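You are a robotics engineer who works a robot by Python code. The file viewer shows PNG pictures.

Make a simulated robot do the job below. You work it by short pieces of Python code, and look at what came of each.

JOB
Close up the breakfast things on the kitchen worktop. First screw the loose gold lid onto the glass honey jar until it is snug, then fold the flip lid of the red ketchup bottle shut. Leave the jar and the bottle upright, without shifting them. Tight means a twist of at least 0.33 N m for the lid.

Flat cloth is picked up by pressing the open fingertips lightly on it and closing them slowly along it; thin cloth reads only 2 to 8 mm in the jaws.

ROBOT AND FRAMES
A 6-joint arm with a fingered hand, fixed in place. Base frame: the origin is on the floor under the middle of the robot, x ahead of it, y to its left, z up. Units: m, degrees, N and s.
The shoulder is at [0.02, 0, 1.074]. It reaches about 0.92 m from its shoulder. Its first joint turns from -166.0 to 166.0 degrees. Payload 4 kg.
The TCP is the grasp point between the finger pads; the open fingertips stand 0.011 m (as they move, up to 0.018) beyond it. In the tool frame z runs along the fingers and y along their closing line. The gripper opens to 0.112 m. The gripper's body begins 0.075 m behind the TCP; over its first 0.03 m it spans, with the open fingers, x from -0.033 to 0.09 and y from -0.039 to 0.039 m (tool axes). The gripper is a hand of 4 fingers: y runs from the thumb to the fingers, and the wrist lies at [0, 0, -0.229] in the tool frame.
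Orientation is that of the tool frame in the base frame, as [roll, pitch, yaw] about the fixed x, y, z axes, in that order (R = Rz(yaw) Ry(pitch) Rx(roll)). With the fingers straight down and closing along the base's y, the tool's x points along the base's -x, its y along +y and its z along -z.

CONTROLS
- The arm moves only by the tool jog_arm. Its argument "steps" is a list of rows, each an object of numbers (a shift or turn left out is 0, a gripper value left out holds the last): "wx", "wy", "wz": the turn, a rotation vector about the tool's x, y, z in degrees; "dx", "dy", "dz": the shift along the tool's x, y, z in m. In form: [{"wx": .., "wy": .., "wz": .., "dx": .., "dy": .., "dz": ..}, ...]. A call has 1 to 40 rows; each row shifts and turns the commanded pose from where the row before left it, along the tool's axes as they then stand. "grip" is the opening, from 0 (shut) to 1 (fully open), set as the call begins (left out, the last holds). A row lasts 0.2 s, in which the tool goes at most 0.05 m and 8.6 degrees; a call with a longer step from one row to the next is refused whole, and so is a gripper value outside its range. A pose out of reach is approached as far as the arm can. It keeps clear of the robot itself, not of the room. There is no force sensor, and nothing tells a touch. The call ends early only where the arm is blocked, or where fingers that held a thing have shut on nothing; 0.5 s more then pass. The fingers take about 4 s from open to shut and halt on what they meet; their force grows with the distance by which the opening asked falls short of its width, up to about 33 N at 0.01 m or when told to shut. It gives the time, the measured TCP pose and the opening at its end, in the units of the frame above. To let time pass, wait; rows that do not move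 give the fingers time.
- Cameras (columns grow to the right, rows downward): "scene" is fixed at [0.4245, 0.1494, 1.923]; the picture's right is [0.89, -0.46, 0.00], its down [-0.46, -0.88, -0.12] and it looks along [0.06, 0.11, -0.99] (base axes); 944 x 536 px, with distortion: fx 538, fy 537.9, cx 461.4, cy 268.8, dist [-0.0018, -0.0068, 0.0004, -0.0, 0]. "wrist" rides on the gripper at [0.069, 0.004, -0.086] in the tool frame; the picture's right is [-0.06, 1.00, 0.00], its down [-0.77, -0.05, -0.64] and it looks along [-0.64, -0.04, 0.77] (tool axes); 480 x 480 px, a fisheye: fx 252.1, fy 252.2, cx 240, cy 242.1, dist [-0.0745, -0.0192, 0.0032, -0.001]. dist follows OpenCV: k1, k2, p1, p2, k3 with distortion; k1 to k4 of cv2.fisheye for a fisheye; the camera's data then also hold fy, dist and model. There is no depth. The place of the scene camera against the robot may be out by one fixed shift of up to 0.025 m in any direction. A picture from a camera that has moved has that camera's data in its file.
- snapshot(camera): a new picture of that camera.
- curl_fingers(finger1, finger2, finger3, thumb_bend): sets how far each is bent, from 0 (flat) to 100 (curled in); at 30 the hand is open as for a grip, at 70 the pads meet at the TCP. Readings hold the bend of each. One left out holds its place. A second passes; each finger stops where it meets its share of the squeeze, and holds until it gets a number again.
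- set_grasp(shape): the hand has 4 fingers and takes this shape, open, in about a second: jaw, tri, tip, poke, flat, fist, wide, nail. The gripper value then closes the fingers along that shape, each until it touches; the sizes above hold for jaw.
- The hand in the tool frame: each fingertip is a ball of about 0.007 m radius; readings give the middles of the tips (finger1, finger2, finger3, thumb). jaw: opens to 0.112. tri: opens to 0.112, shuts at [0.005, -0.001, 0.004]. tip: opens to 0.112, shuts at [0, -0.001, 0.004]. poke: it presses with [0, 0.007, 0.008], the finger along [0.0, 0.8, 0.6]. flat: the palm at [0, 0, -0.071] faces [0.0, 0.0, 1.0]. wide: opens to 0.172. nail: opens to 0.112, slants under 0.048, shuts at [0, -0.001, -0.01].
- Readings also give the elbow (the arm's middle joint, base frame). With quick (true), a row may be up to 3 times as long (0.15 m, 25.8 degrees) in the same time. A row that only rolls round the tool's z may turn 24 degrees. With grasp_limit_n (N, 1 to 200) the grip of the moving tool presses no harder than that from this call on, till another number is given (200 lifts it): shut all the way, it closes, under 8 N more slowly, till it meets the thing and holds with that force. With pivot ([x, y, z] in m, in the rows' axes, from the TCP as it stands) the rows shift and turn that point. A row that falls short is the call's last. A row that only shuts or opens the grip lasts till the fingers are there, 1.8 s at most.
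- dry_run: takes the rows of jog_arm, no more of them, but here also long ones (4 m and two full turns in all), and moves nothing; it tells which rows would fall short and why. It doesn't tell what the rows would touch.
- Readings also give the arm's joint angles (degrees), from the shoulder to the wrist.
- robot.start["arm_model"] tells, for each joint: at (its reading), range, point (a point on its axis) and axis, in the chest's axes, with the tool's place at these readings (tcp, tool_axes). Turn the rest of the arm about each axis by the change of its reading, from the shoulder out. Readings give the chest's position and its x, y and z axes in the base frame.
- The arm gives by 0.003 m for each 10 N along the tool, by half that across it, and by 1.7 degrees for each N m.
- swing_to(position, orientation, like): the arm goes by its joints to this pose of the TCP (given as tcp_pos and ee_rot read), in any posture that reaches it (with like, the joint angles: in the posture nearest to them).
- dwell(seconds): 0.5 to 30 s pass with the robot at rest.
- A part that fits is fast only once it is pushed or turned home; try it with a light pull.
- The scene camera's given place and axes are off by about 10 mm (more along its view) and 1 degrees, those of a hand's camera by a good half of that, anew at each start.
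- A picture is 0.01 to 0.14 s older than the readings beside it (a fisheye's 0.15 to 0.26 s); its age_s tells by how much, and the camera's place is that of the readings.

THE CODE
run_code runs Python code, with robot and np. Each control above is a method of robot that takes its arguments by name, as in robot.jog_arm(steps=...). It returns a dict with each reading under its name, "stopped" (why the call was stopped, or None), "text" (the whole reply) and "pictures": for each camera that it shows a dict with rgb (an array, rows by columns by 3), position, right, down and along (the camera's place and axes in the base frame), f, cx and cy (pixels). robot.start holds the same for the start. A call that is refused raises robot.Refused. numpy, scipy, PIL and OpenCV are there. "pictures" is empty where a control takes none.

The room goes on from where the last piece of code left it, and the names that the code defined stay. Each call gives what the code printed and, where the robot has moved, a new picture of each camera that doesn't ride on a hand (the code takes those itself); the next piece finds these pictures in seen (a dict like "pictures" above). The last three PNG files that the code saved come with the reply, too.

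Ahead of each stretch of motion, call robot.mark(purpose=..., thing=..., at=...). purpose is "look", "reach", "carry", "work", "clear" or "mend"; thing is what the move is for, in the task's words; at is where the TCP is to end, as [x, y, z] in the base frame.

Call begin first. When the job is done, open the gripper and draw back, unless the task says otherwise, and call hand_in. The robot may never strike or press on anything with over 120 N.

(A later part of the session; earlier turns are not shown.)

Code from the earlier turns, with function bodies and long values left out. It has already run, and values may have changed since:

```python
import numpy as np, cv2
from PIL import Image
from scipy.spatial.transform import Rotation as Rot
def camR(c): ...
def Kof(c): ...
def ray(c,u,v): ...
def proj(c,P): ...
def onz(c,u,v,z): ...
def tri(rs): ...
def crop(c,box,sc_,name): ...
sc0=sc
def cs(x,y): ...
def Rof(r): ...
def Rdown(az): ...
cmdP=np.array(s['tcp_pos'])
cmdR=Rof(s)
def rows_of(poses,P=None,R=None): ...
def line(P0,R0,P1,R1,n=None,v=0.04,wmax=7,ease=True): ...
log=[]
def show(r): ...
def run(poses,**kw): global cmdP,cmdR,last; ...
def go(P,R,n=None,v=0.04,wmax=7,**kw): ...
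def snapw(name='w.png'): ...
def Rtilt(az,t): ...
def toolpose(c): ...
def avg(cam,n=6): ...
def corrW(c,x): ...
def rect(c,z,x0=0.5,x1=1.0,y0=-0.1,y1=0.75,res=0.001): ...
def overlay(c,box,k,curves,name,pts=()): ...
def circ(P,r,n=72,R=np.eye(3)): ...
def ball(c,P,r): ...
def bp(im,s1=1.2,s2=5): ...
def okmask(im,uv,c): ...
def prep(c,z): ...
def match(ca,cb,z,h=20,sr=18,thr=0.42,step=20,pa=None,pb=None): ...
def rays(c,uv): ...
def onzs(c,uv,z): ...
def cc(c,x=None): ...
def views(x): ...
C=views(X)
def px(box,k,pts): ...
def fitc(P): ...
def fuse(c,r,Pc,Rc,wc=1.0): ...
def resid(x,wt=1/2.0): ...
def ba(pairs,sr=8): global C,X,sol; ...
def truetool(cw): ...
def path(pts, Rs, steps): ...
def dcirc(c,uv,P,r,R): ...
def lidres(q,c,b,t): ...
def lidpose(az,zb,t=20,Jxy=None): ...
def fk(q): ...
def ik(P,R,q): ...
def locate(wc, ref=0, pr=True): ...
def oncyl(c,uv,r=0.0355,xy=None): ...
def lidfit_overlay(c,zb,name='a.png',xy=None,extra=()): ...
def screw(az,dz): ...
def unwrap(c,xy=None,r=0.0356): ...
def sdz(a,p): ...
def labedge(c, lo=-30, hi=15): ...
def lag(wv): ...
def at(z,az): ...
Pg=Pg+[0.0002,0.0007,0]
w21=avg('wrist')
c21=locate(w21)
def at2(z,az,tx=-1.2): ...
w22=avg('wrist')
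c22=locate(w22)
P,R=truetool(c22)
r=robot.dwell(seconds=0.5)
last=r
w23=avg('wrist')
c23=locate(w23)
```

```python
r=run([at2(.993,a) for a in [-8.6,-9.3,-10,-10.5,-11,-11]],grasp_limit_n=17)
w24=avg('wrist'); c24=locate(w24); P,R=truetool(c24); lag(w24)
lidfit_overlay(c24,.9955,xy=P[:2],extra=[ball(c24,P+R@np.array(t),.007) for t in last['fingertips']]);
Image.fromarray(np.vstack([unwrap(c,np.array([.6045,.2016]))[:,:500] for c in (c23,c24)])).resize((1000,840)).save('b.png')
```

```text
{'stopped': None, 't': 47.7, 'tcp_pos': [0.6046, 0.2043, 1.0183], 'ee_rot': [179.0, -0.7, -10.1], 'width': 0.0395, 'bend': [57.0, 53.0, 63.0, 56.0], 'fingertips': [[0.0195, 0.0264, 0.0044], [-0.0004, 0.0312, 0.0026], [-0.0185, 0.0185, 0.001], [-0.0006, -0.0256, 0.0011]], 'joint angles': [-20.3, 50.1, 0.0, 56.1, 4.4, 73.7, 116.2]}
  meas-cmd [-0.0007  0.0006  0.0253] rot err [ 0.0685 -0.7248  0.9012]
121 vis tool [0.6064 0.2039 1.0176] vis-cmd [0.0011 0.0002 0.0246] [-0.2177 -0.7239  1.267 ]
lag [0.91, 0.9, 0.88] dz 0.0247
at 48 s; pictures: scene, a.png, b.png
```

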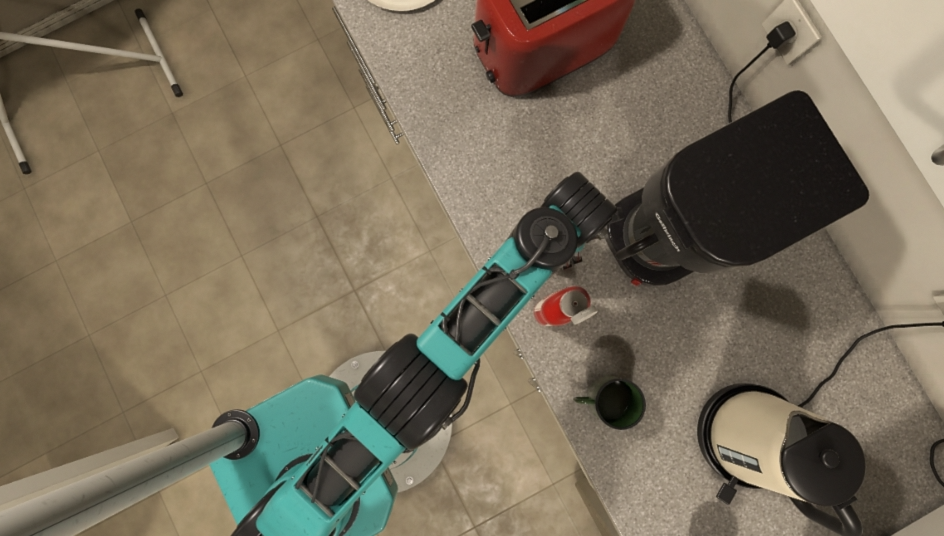

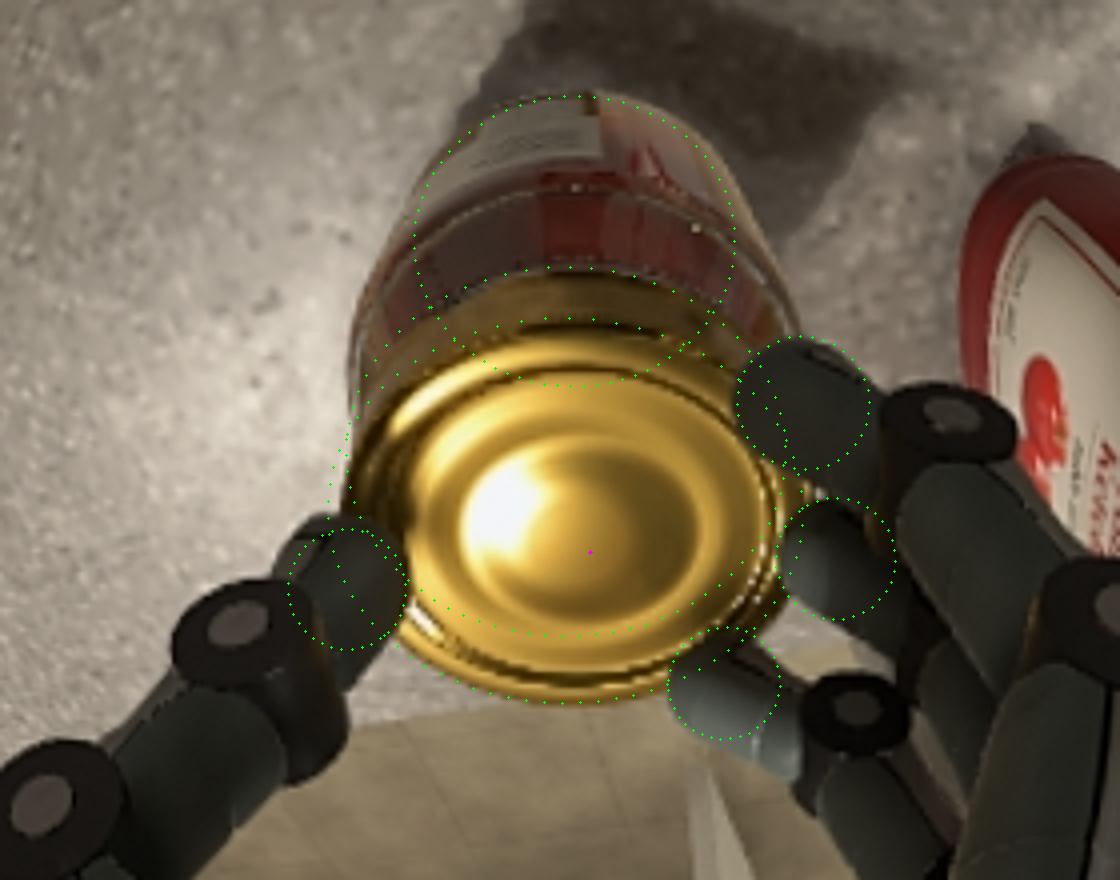

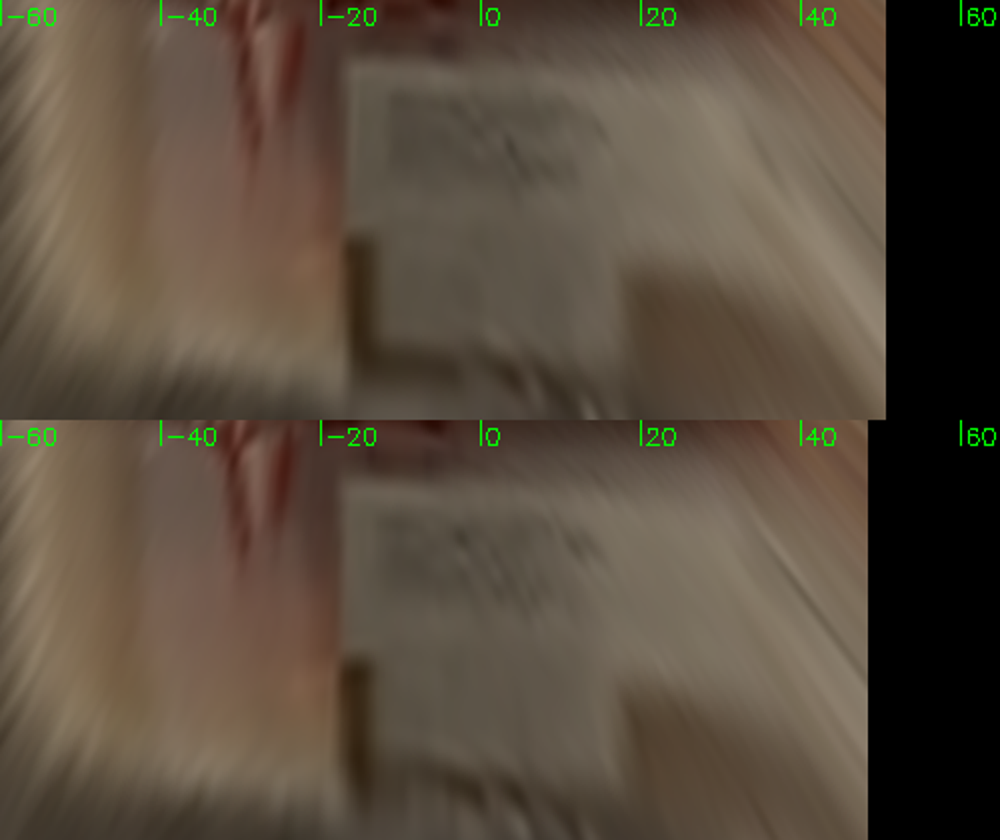

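```python
sn=cc(avg('scene'))
def capmodel(cx,cy,zt,ang,yaw=0,r=.0213,th=.009,hc=.017,ho=.001,n=48):
    Rz=Rot.from_euler('z',yaw,degrees=True).as_matrix(); c0=np.array([cx,cy,zt]); H=c0+Rz@[0,-r-ho,0]
    Rl=Rz@Rot.from_euler('x',ang,degrees=True).as_matrix()
    return [circ(c0,r,n),circ(c0-[0,0,hc],r,n),circ(H+Rl@[0,r+ho,0],r,n,Rl),circ(H+Rl@[0,r+ho,th],r,n,Rl)]
m=capmodel(.5715,.099,1.099,100)
a=overlay(sn,(550,278,606,334),14,m,None); b=overlay(C[1],(190,260,246,316),14,m,None)
Image.fromarray(np.hstack([a,b])).save('a.png')
```

```text
at 48 s; pictures: a.png
```

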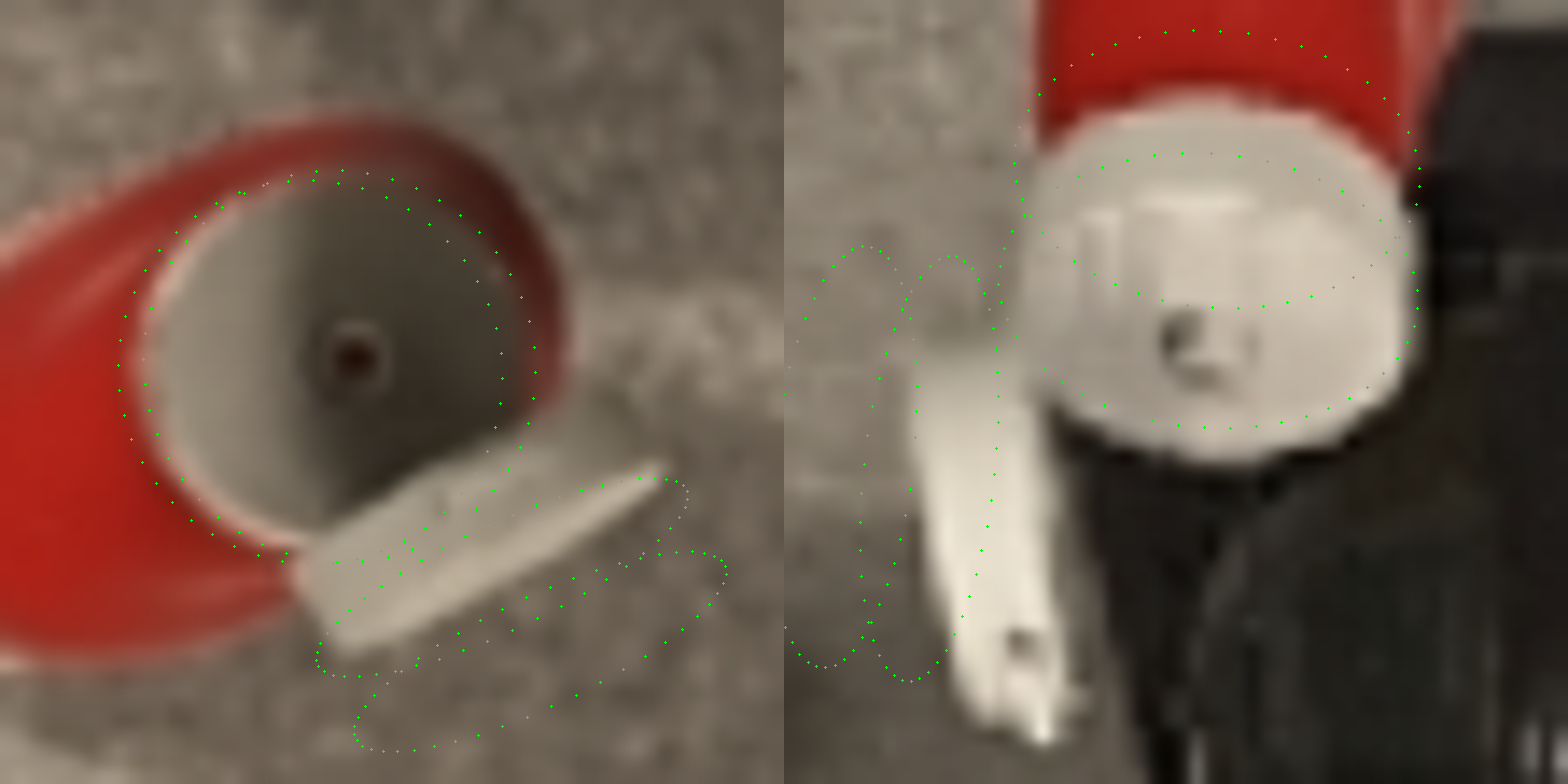

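```python
print(tri([ray(sn,*px((550,278),14,[(338,365)])[0]),ray(C[1],*px((190,260),14,[(1222-784,325)])[0])]))
m=capmodel(.571,.099,1.1035,78,yaw=0,r=.0208,th=.008,hc=.014,ho=0)
a=overlay(sn,(550,278,606,334),14,m,None); b=overlay(C[1],(190,260,246,316),14,m,None)
Image.fromarray(np.hstack([a,b])).save('a.png')
```

```text
(array([0.5706, 0.1001, 1.1036]), [0.0007395684193011366, 0.0007395684193010866])
at 48 s; pictures: a.png
```

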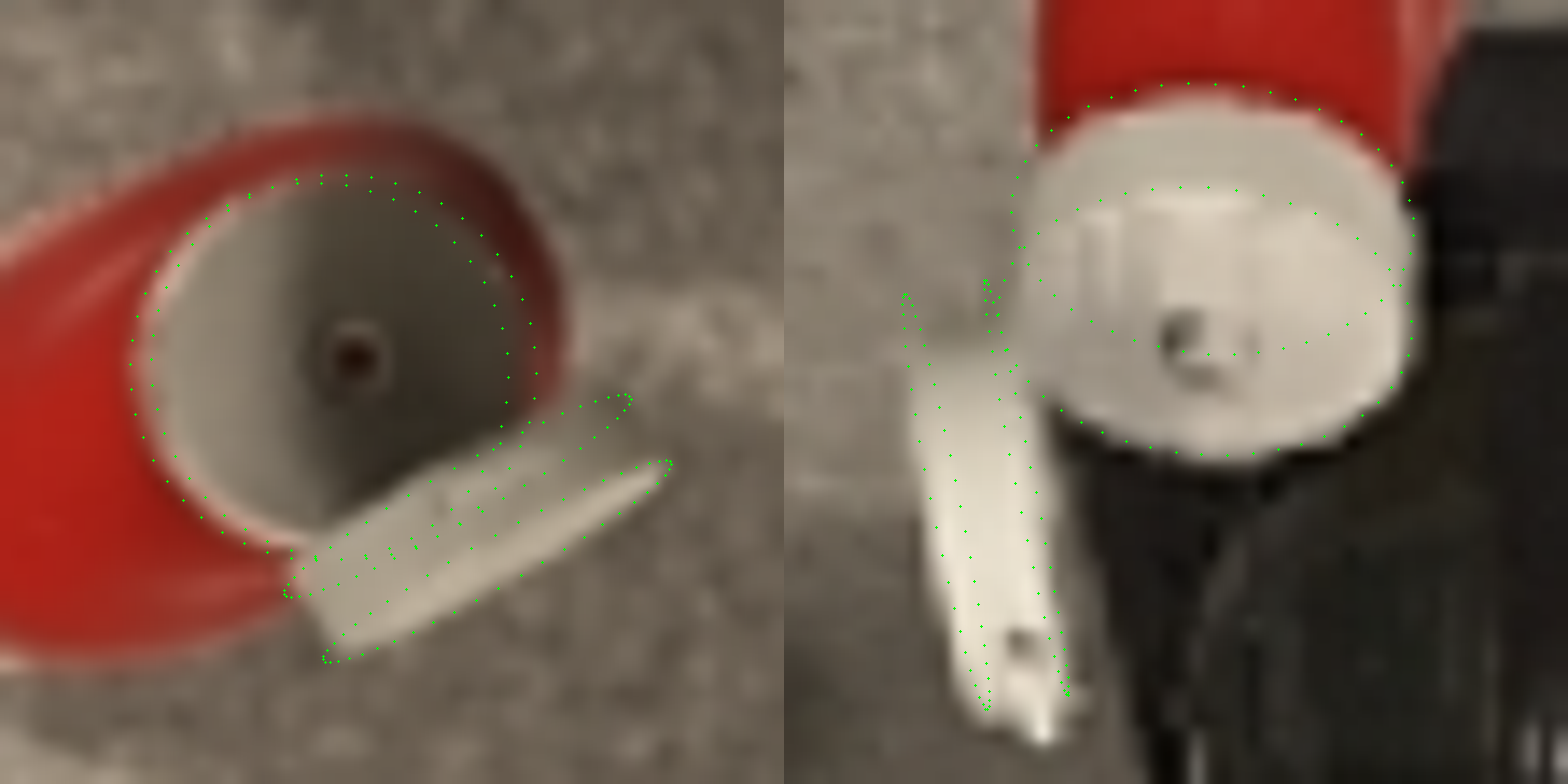

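```python
robot.mark(purpose='reach',thing='flip lid of the red ketchup bottle',at=[0.571,0.086,1.145])
ps=[at2(1.006,-10.3),at2(1.022,-10.2,-1.0),at2(1.05,-9,-.5)]
for p,a in [((.601,.203,1.09),-7),((.592,.198,1.13),-5),((.580,.178,1.162),-3),((.573,.145,1.177),-1),((.571,.112,1.177),0),((.571,.091,1.168),0),((.571,.085,1.154),0),((.571,.086,1.145),0)]: ps.append((np.array(p),Rdown(a)))
ps+=[ps[-1]]*2
t=robot.dry_run(steps=rows_of(ps))['text']; print(t)
if t.startswith('every'):
    run(ps,grip=0.37,grasp_limit_n=3)
    w25=avg('wrist'); c25=locate(w25); P,R=truetool(c25)
    overlay(c25,(110,130,370,310),5,m+[ball(c25,P+R@np.array(t),.007) for t in last['fingertips']],'a.png')
    Image.fromarray(w25['rgb']).resize((960,960),Image.LANCZOS).save('w.png')
```

```text
every row is in reach
fingertips at the last pose, as now bent (base frame): [[0.589, 0.06, 1.14], [0.57, 0.055, 1.141], [0.551, 0.068, 1.143], [0.57, 0.111, 1.143]]
{'stopped': None, 't': 50.4, 'tcp_pos': [0.5701, 0.0852, 1.145], 'ee_rot': [-179.9, -0.2, -0.1], 'width': 0.0418, 'bend': [55.0, 56.0, 55.0, 55.0], 'fingertips': [[0.0192, 0.0268, 0.0035], [-0.0002, 0.0274, 0.0042], [-0.019, 0.0285, 0.0041], [-0.0001, -0.0291, 0.0019]], 'joint angles': [-8.6, 34.9, 0.0, 61.9, -0.9, 83.1, 99.6]}
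  meas-cmd [-0.0009 -0.0008  0.    ] rot err [ 0.0998 -0.2001 -0.0998]
121 vis tool [0.5707 0.0834 1.1451] vis-cmd [-0.0003 -0.0026  0.0001] [-0.022   0.0512 -0.1195]
at 50 s; pictures: scene, a.png, w.png
```

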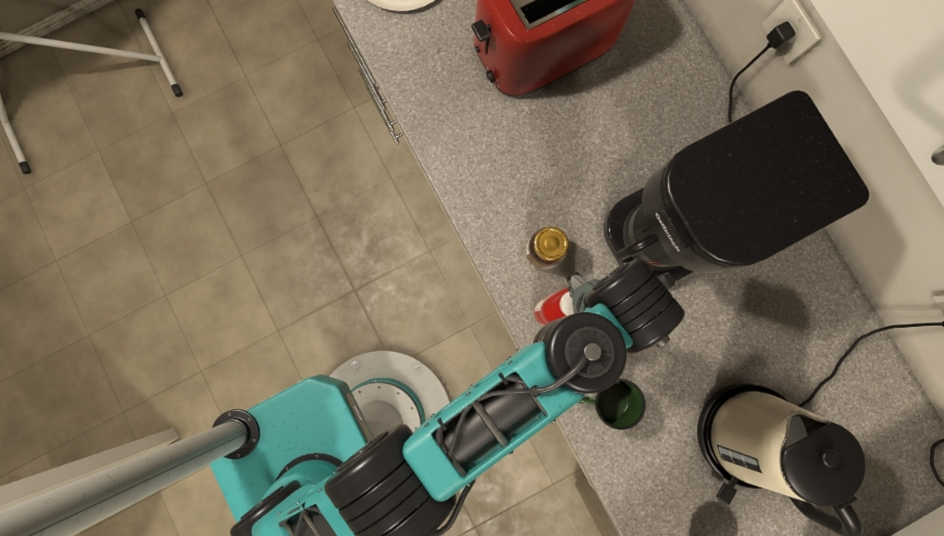

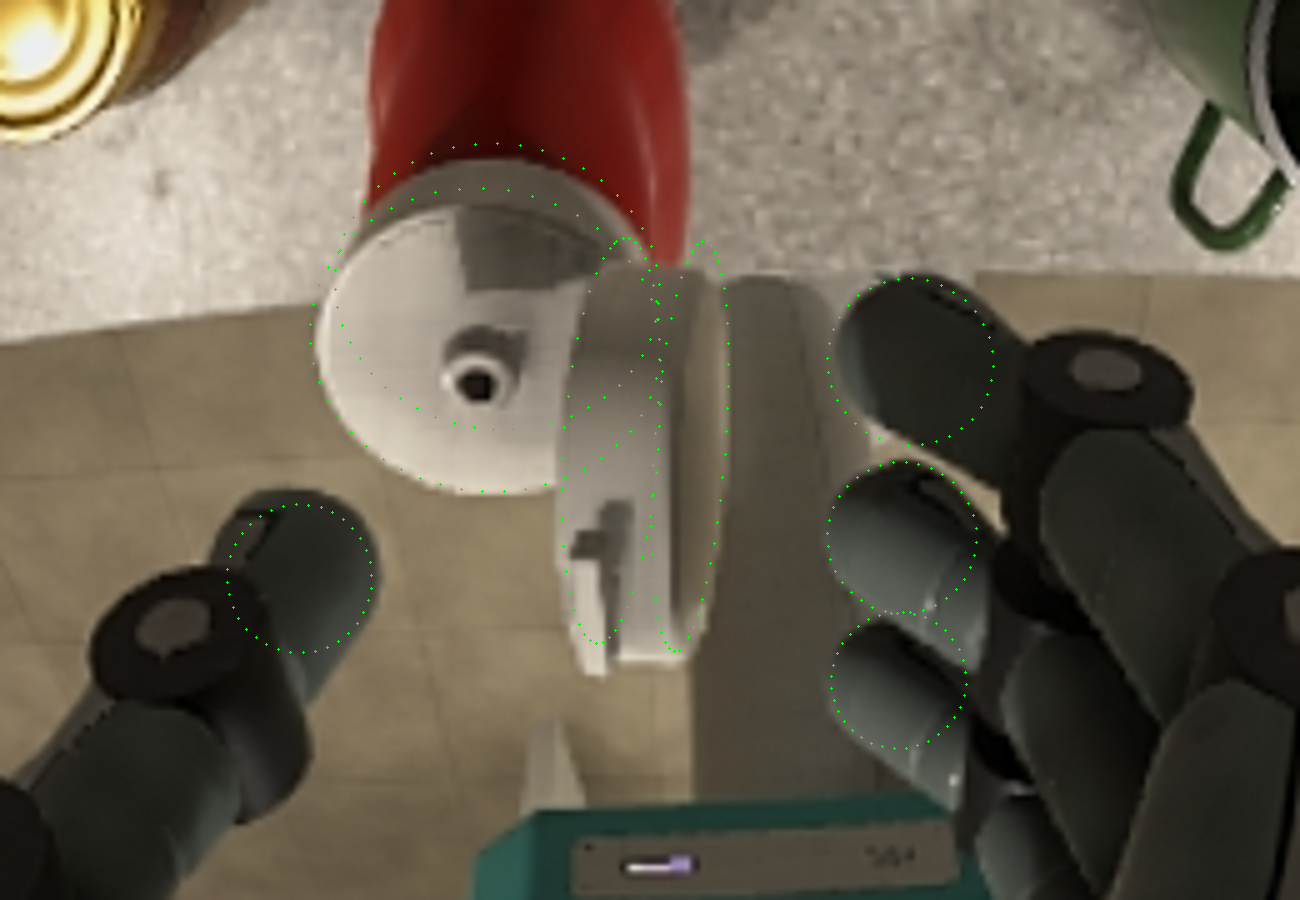

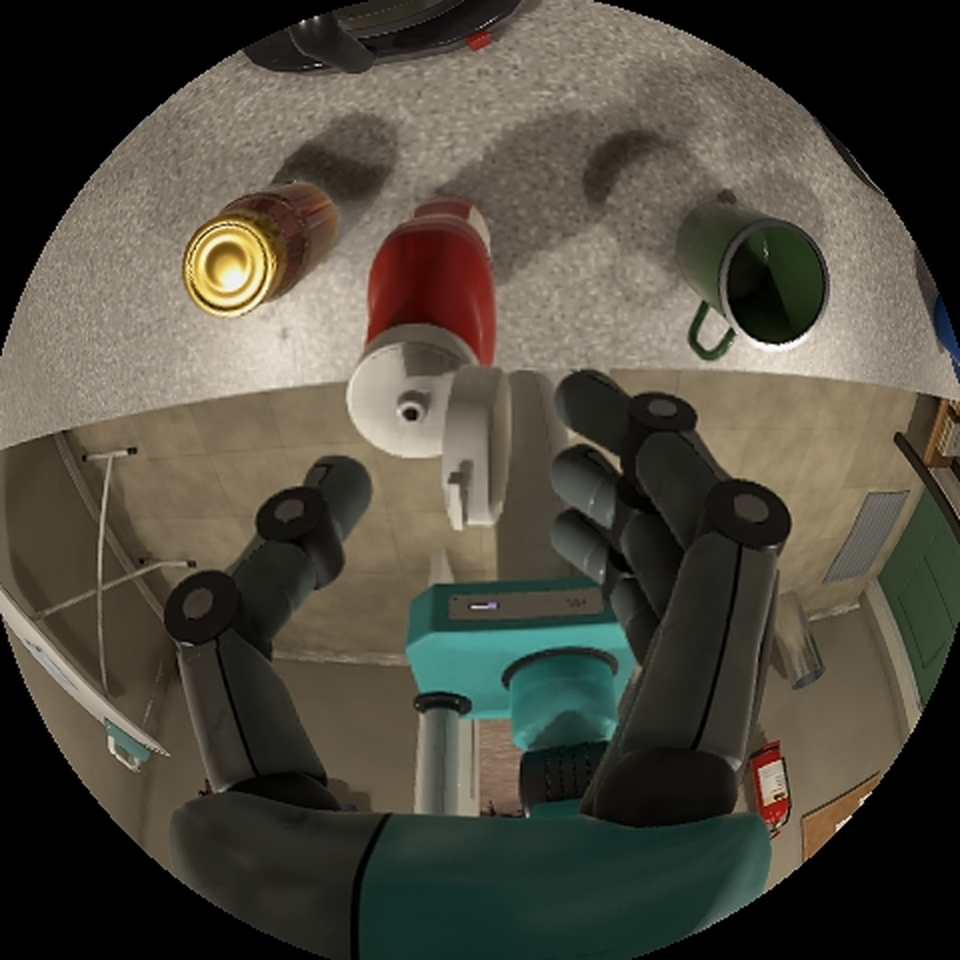

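```python
robot.mark(purpose='work',thing='flip lid of the red ketchup bottle',at=[0.570,0.131,1.122])
def fold(th,dz=0):
    l=0.0245+0.0115*th/79; a=np.radians(th); d=0.015
    y=0.0785+l*np.cos(a)-d*np.sin(a); z=1.1035+l*np.sin(a)+d*np.cos(a)
    return (np.array([0.5705,y+0.0275+0.002,z+0.004+0.0003+dz]),Rdown(0))
ps=[(np.array([.5707,.093,1.1455]),Rdown(0))]+[fold(t) for t in [79,70,61,52,45]]
run(ps+[ps[-1]])
w26=avg('wrist'); c26=locate(w26); P,R=truetool(c26)
def cm(a): return capmodel(.570,.099,1.1035,a,r=.0203,th=.008,hc=.014,ho=0.0002)
overlay(c26,(110,130,370,310),5,cm(46)+[ball(c26,P+R@np.array(t),.007) for t in last['fingertips']],'a.png');
```

```text
{'stopped': None, 't': 52.1, 'tcp_pos': [0.5691, 0.1198, 1.1392], 'ee_rot': [-179.9, -0.2, -0.1], 'width': 0.042, 'bend': [55.0, 55.0, 55.0, 55.0], 'fingertips': [[0.0192, 0.0268, 0.0035], [-0.0002, 0.0274, 0.0042], [-0.019, 0.0285, 0.0041], [-0.0001, -0.0291, 0.0019]], 'joint angles': [-12.2, 35.9, 0.0, 60.8, -0.7, 83.1, 103.0]}
  meas-cmd [-0.0014  0.0005 -0.0012] rot err [ 0.0998 -0.2001 -0.0998]
123 vis tool [0.5703 0.118  1.1397] vis-cmd [-0.0002 -0.0013 -0.0007] [-0.041  -0.0007 -0.1196]
at 52 s; pictures: scene, a.png
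```

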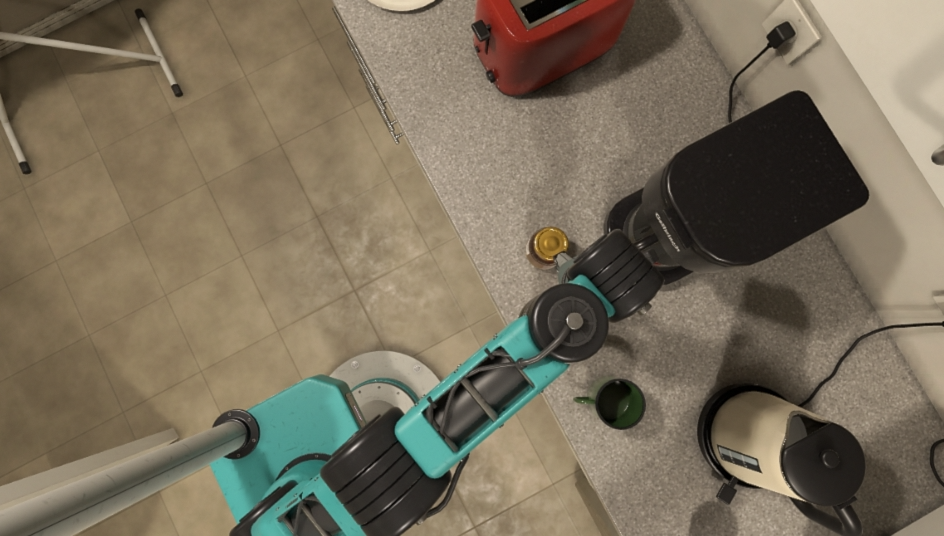

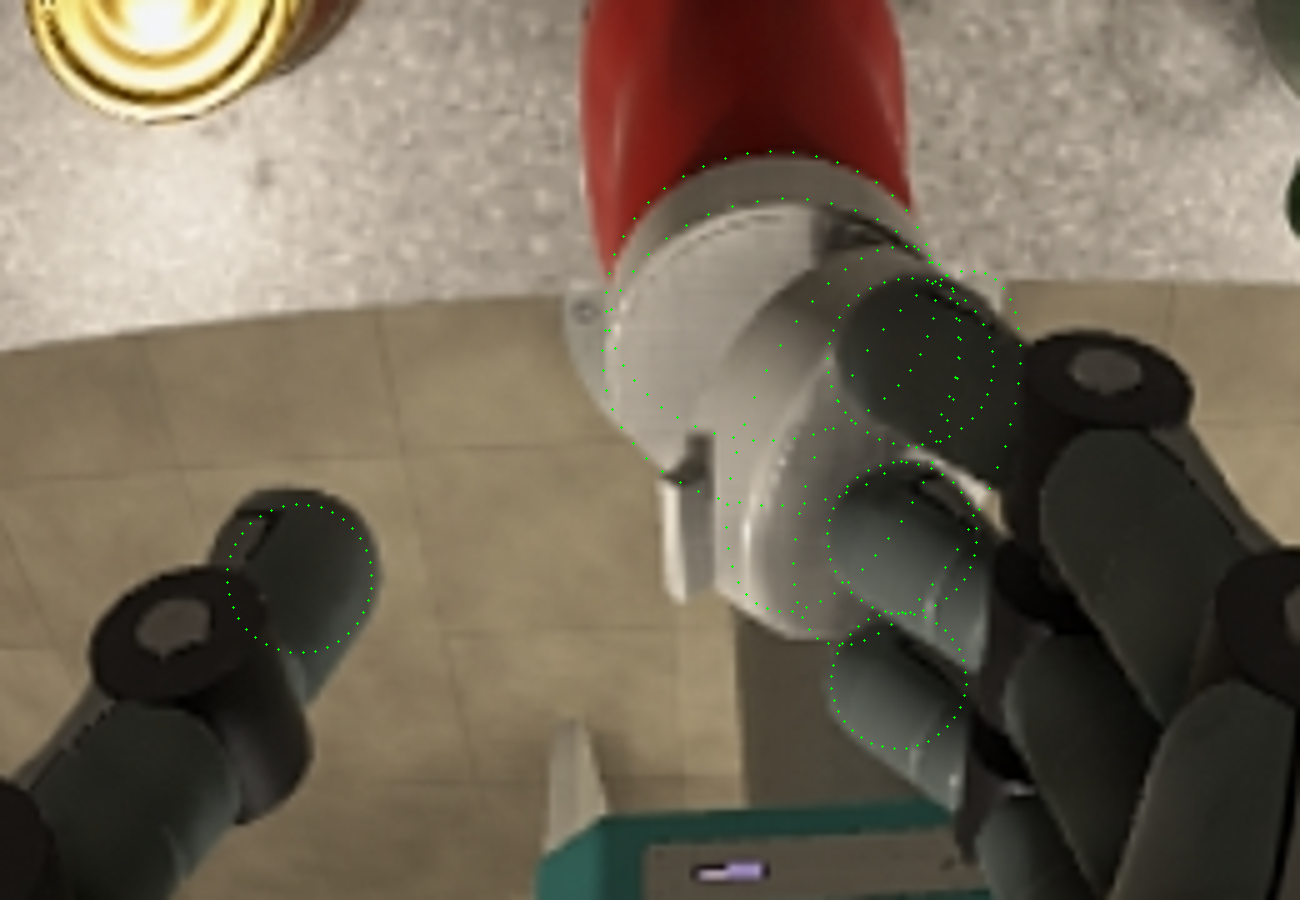

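```python
ps=[fold(t) for t in [37,26,15,7,2]]+[fold(0,dz) for dz in [-.002,-.004,-.0055,-.0055,-.0055]]
run(ps)
w27=avg('wrist'); c27=locate(w27); P,R=truetool(c27); lag(w27)
overlay(c27,(160,130,370,310),5,cm(0)+[ball(c27,P+R@np.array(t),.007) for t in last['fingertips']],'a.png');
```

```text
{'stopped': None, 't': 54.4, 'tcp_pos': [0.57, 0.1333, 1.1273], 'ee_rot': [179.5, -0.3, -0.2], 'width': 0.0423, 'bend': [55.0, 56.0, 55.0, 55.0], 'fingertips': [[0.0192, 0.0268, 0.0035], [-0.0002, 0.0274, 0.0042], [-0.019, 0.0285, 0.0041], [-0.0001, -0.0291, 0.0019]], 'joint angles': [-14.3, 36.5, 0.0, 62.3, 3.8, 81.0, 100.8]}
  meas-cmd [-0.0005  0.0008  0.01  ] rot err [-0.5005 -0.2991 -0.2013]
108 vis tool [0.5695 0.1313 1.1265] vis-cmd [-0.001  -0.0012  0.0092] [-0.6536 -0.1819 -0.157 ]
lag [-0.2, -0.2, -0.26] dz 0.0089
at 54 s; pictures: scene, a.png
```

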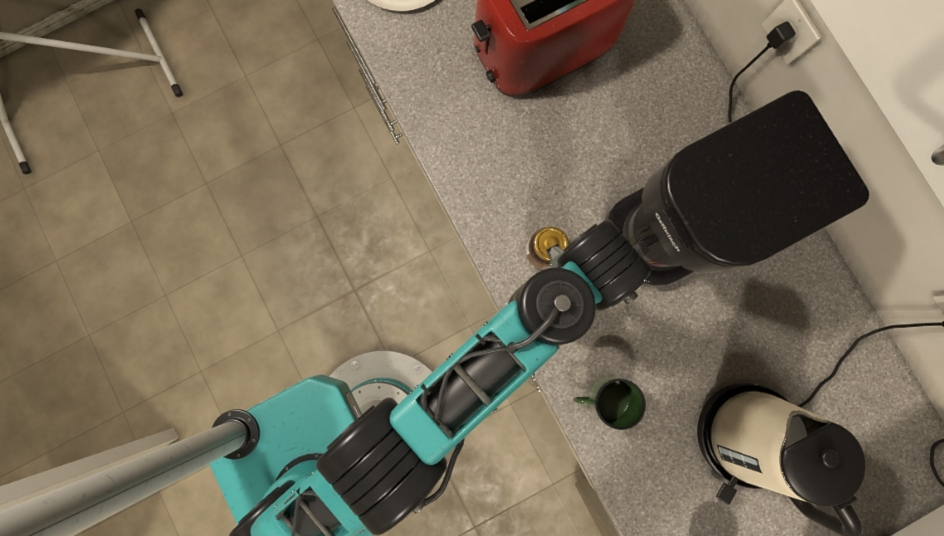

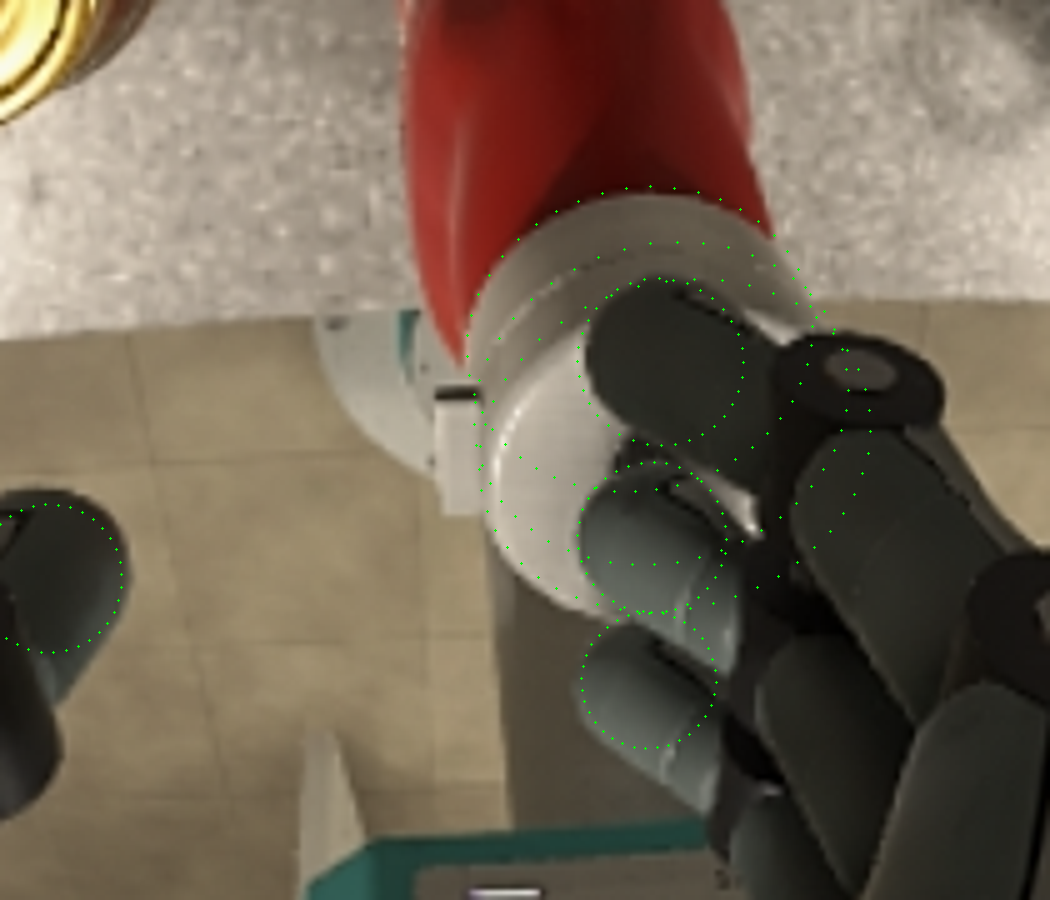

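```python
def enh(c,box,k):
    a=np.array(Image.fromarray(c['rgb']).crop(box).resize(((box[2]-box[0])*k,(box[3]-box[1])*k),Image.BICUBIC)).astype(float); return np.clip((a-40)*1.7,0,255).astype(np.uint8)
Image.fromarray(enh(w27,(240,160,335,260),10)).save('a.png')
print(tri([ray(C[0],*cs(511,621)),ray(C[1],180+275/7-.5,180+733/7-.5),ray(c25,*px((110,130),5,[(478,386)])[0])]))
```

```text
(array([0.5699, 0.099 , 1.1082]), [0.0016168403681978537, 0.001208186679526255, 0.0008903693941670252])
at 54 s; pictures: a.png
```

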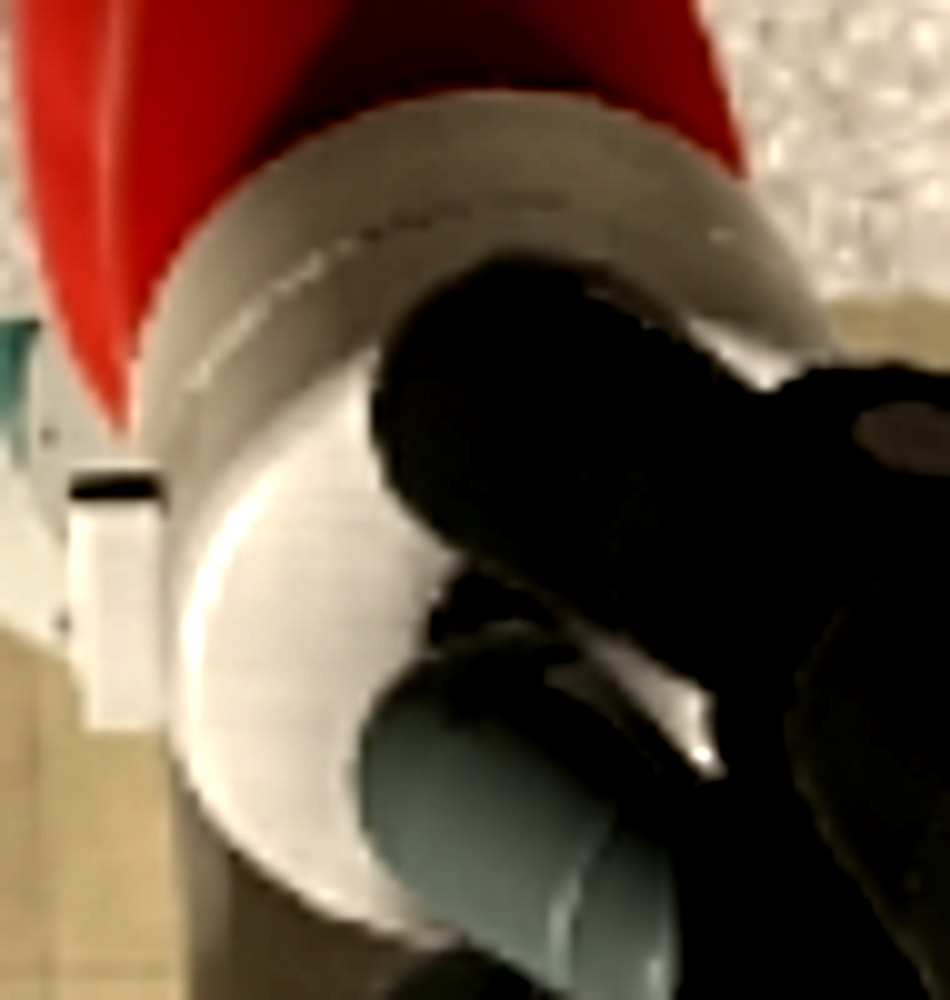

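```python
robot.mark(purpose='clear',thing='red ketchup bottle',at=[0.40,0.14,1.24])
p=cmdP.copy()
ps=[(np.array([p[0],p[1],z]),Rdown(0)) for z in [1.125,1.135,1.146,1.150,1.150]]
run(ps)
w28=avg('wrist'); c28=locate(w28)
Image.fromarray(enh(w28,(230,140,325,240),10)).save('a.png')
```

```text
{'stopped': None, 't': 55.6, 'tcp_pos': [0.5684, 0.1329, 1.1484], 'ee_rot': [-179.9, -0.1, -0.3], 'width': 0.0416, 'bend': [55.0, 55.0, 55.0, 55.0], 'fingertips': [[0.0192, 0.0268, 0.0035], [0.0, 0.0282, 0.0048], [-0.019, 0.0271, 0.005], [-0.0001, -0.0291, 0.0019]], 'joint angles': [-13.4, 36.7, 0.0, 57.7, -1.2, 85.6, 104.8]}
  meas-cmd [-0.0021  0.0004 -0.0016] rot err [ 0.0997 -0.1003 -0.2999]
128 vis tool [0.5697 0.1313 1.1491] vis-cmd [-0.0008 -0.0012 -0.0009] [-0.0722  0.1248 -0.1793]
at 56 s; pictures: scene, a.png
```

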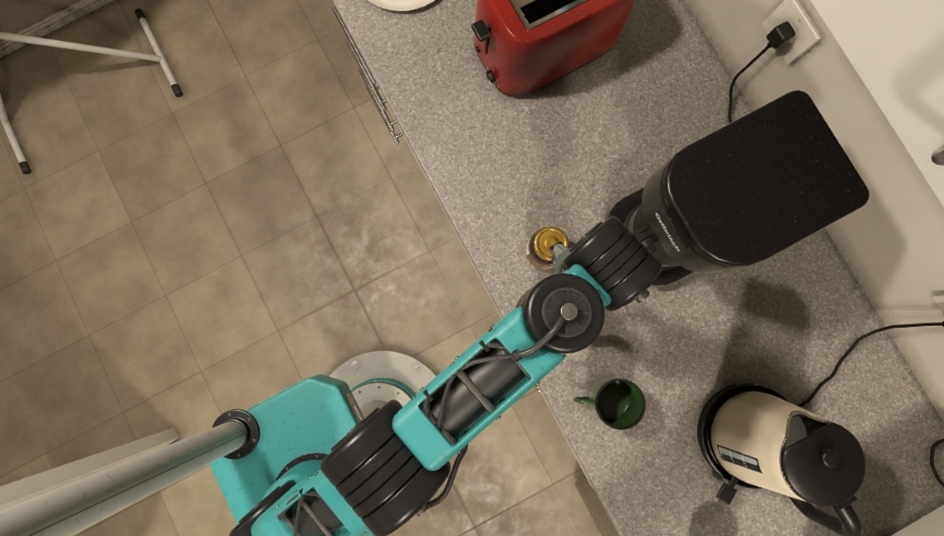

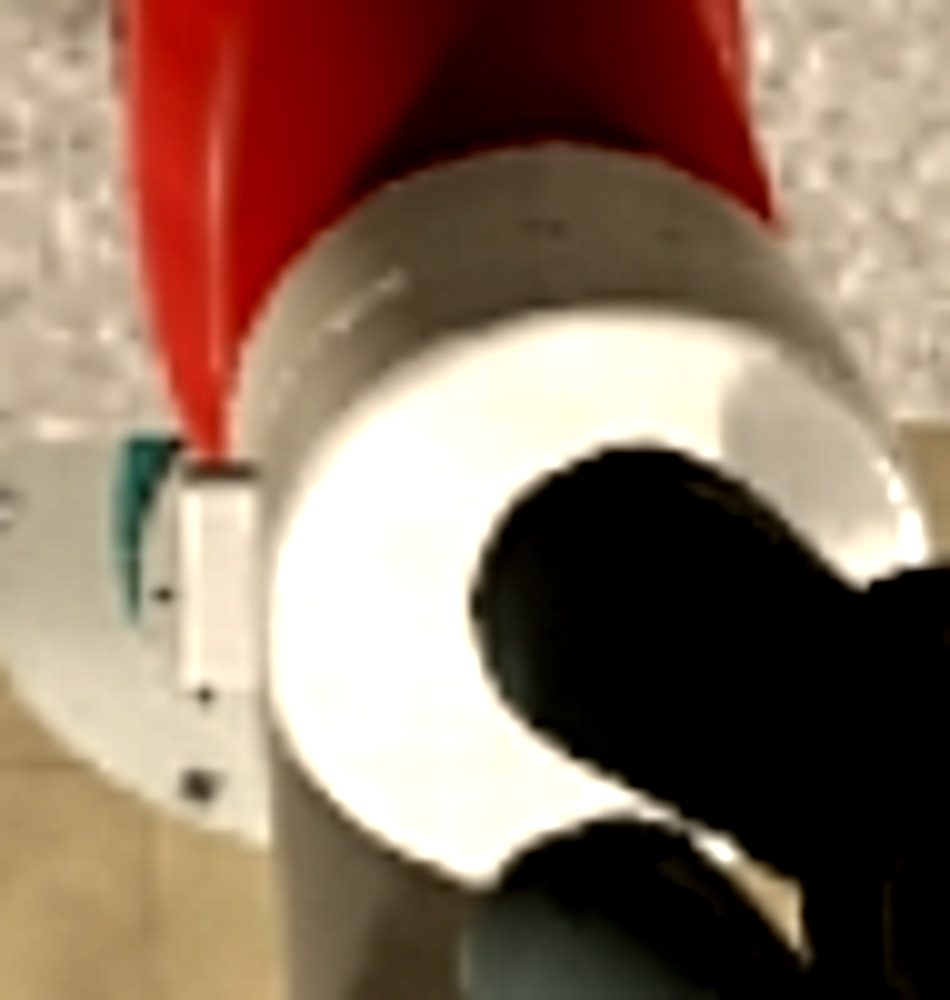

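```python
go([0.38,0.14,1.23],Rdown(0),grip=1.0,grasp_limit_n=200)
se=avg('scene')
a=crop(sc0,(510,210,620,340),6,'x.png'); b=crop(se,(510,210,620,340),6,'x.png')
Image.fromarray(np.hstack([np.array(a),np.array(b)])).save('x.png')
```

```text
{'stopped': None, 't': 57.5, 'tcp_pos': [0.3777, 0.1426, 1.2274], 'ee_rot': [-179.9, -0.1, -0.3], 'width': 0.112, 'bend': [30.0, 30.0, 30.0, 24.0], 'fingertips': [[0.0194, 0.0631, 0.004], [-0.0001, 0.0637, 0.0053], [-0.0192, 0.0633, 0.0049], [0.0004, -0.0651, 0.0034]], 'joint angles': [-21.3, 6.5, 0.0, 90.3, -0.7, 83.2, 112.2]}
  meas-cmd [-0.0023  0.0026 -0.0026] rot err [ 0.0997 -0.1003 -0.2999]
at 57 s; pictures: scene, x.png
```

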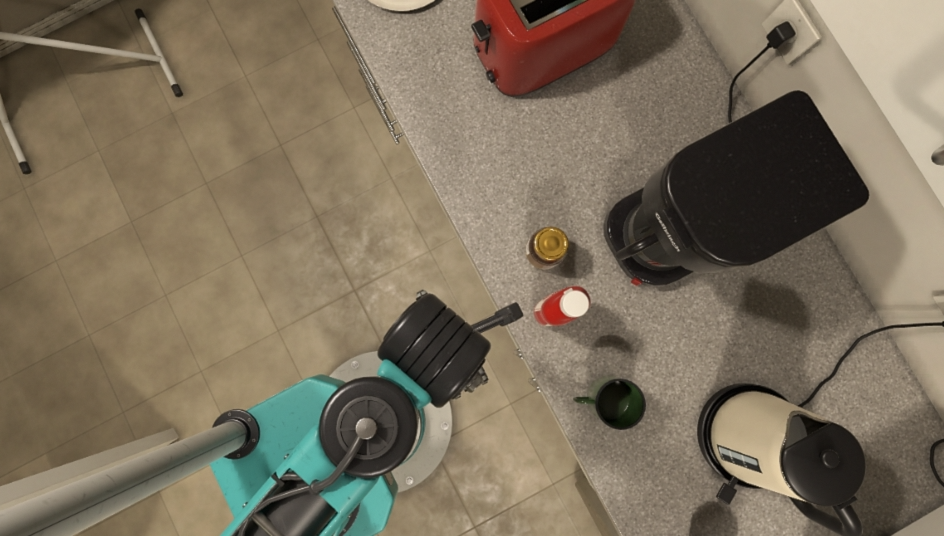

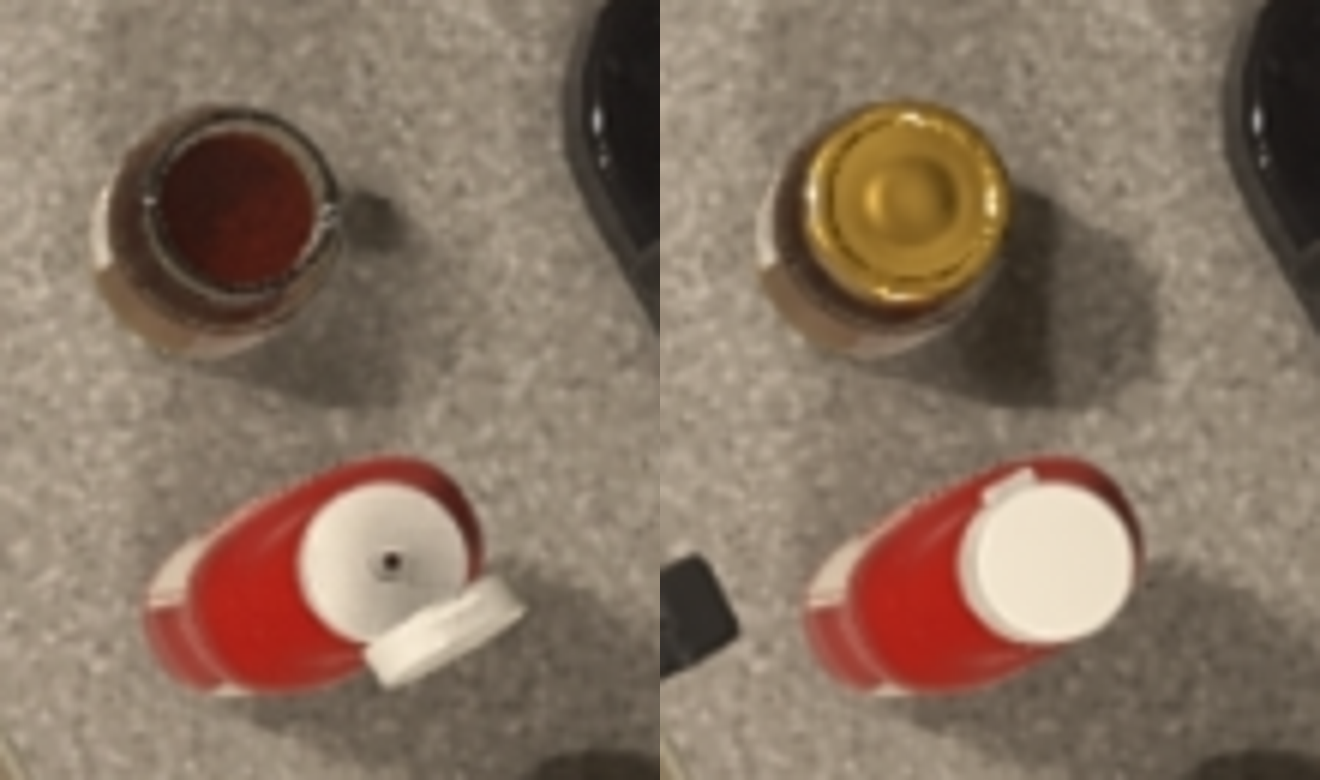

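Request:
hand_in()

```text
Handed in.
```

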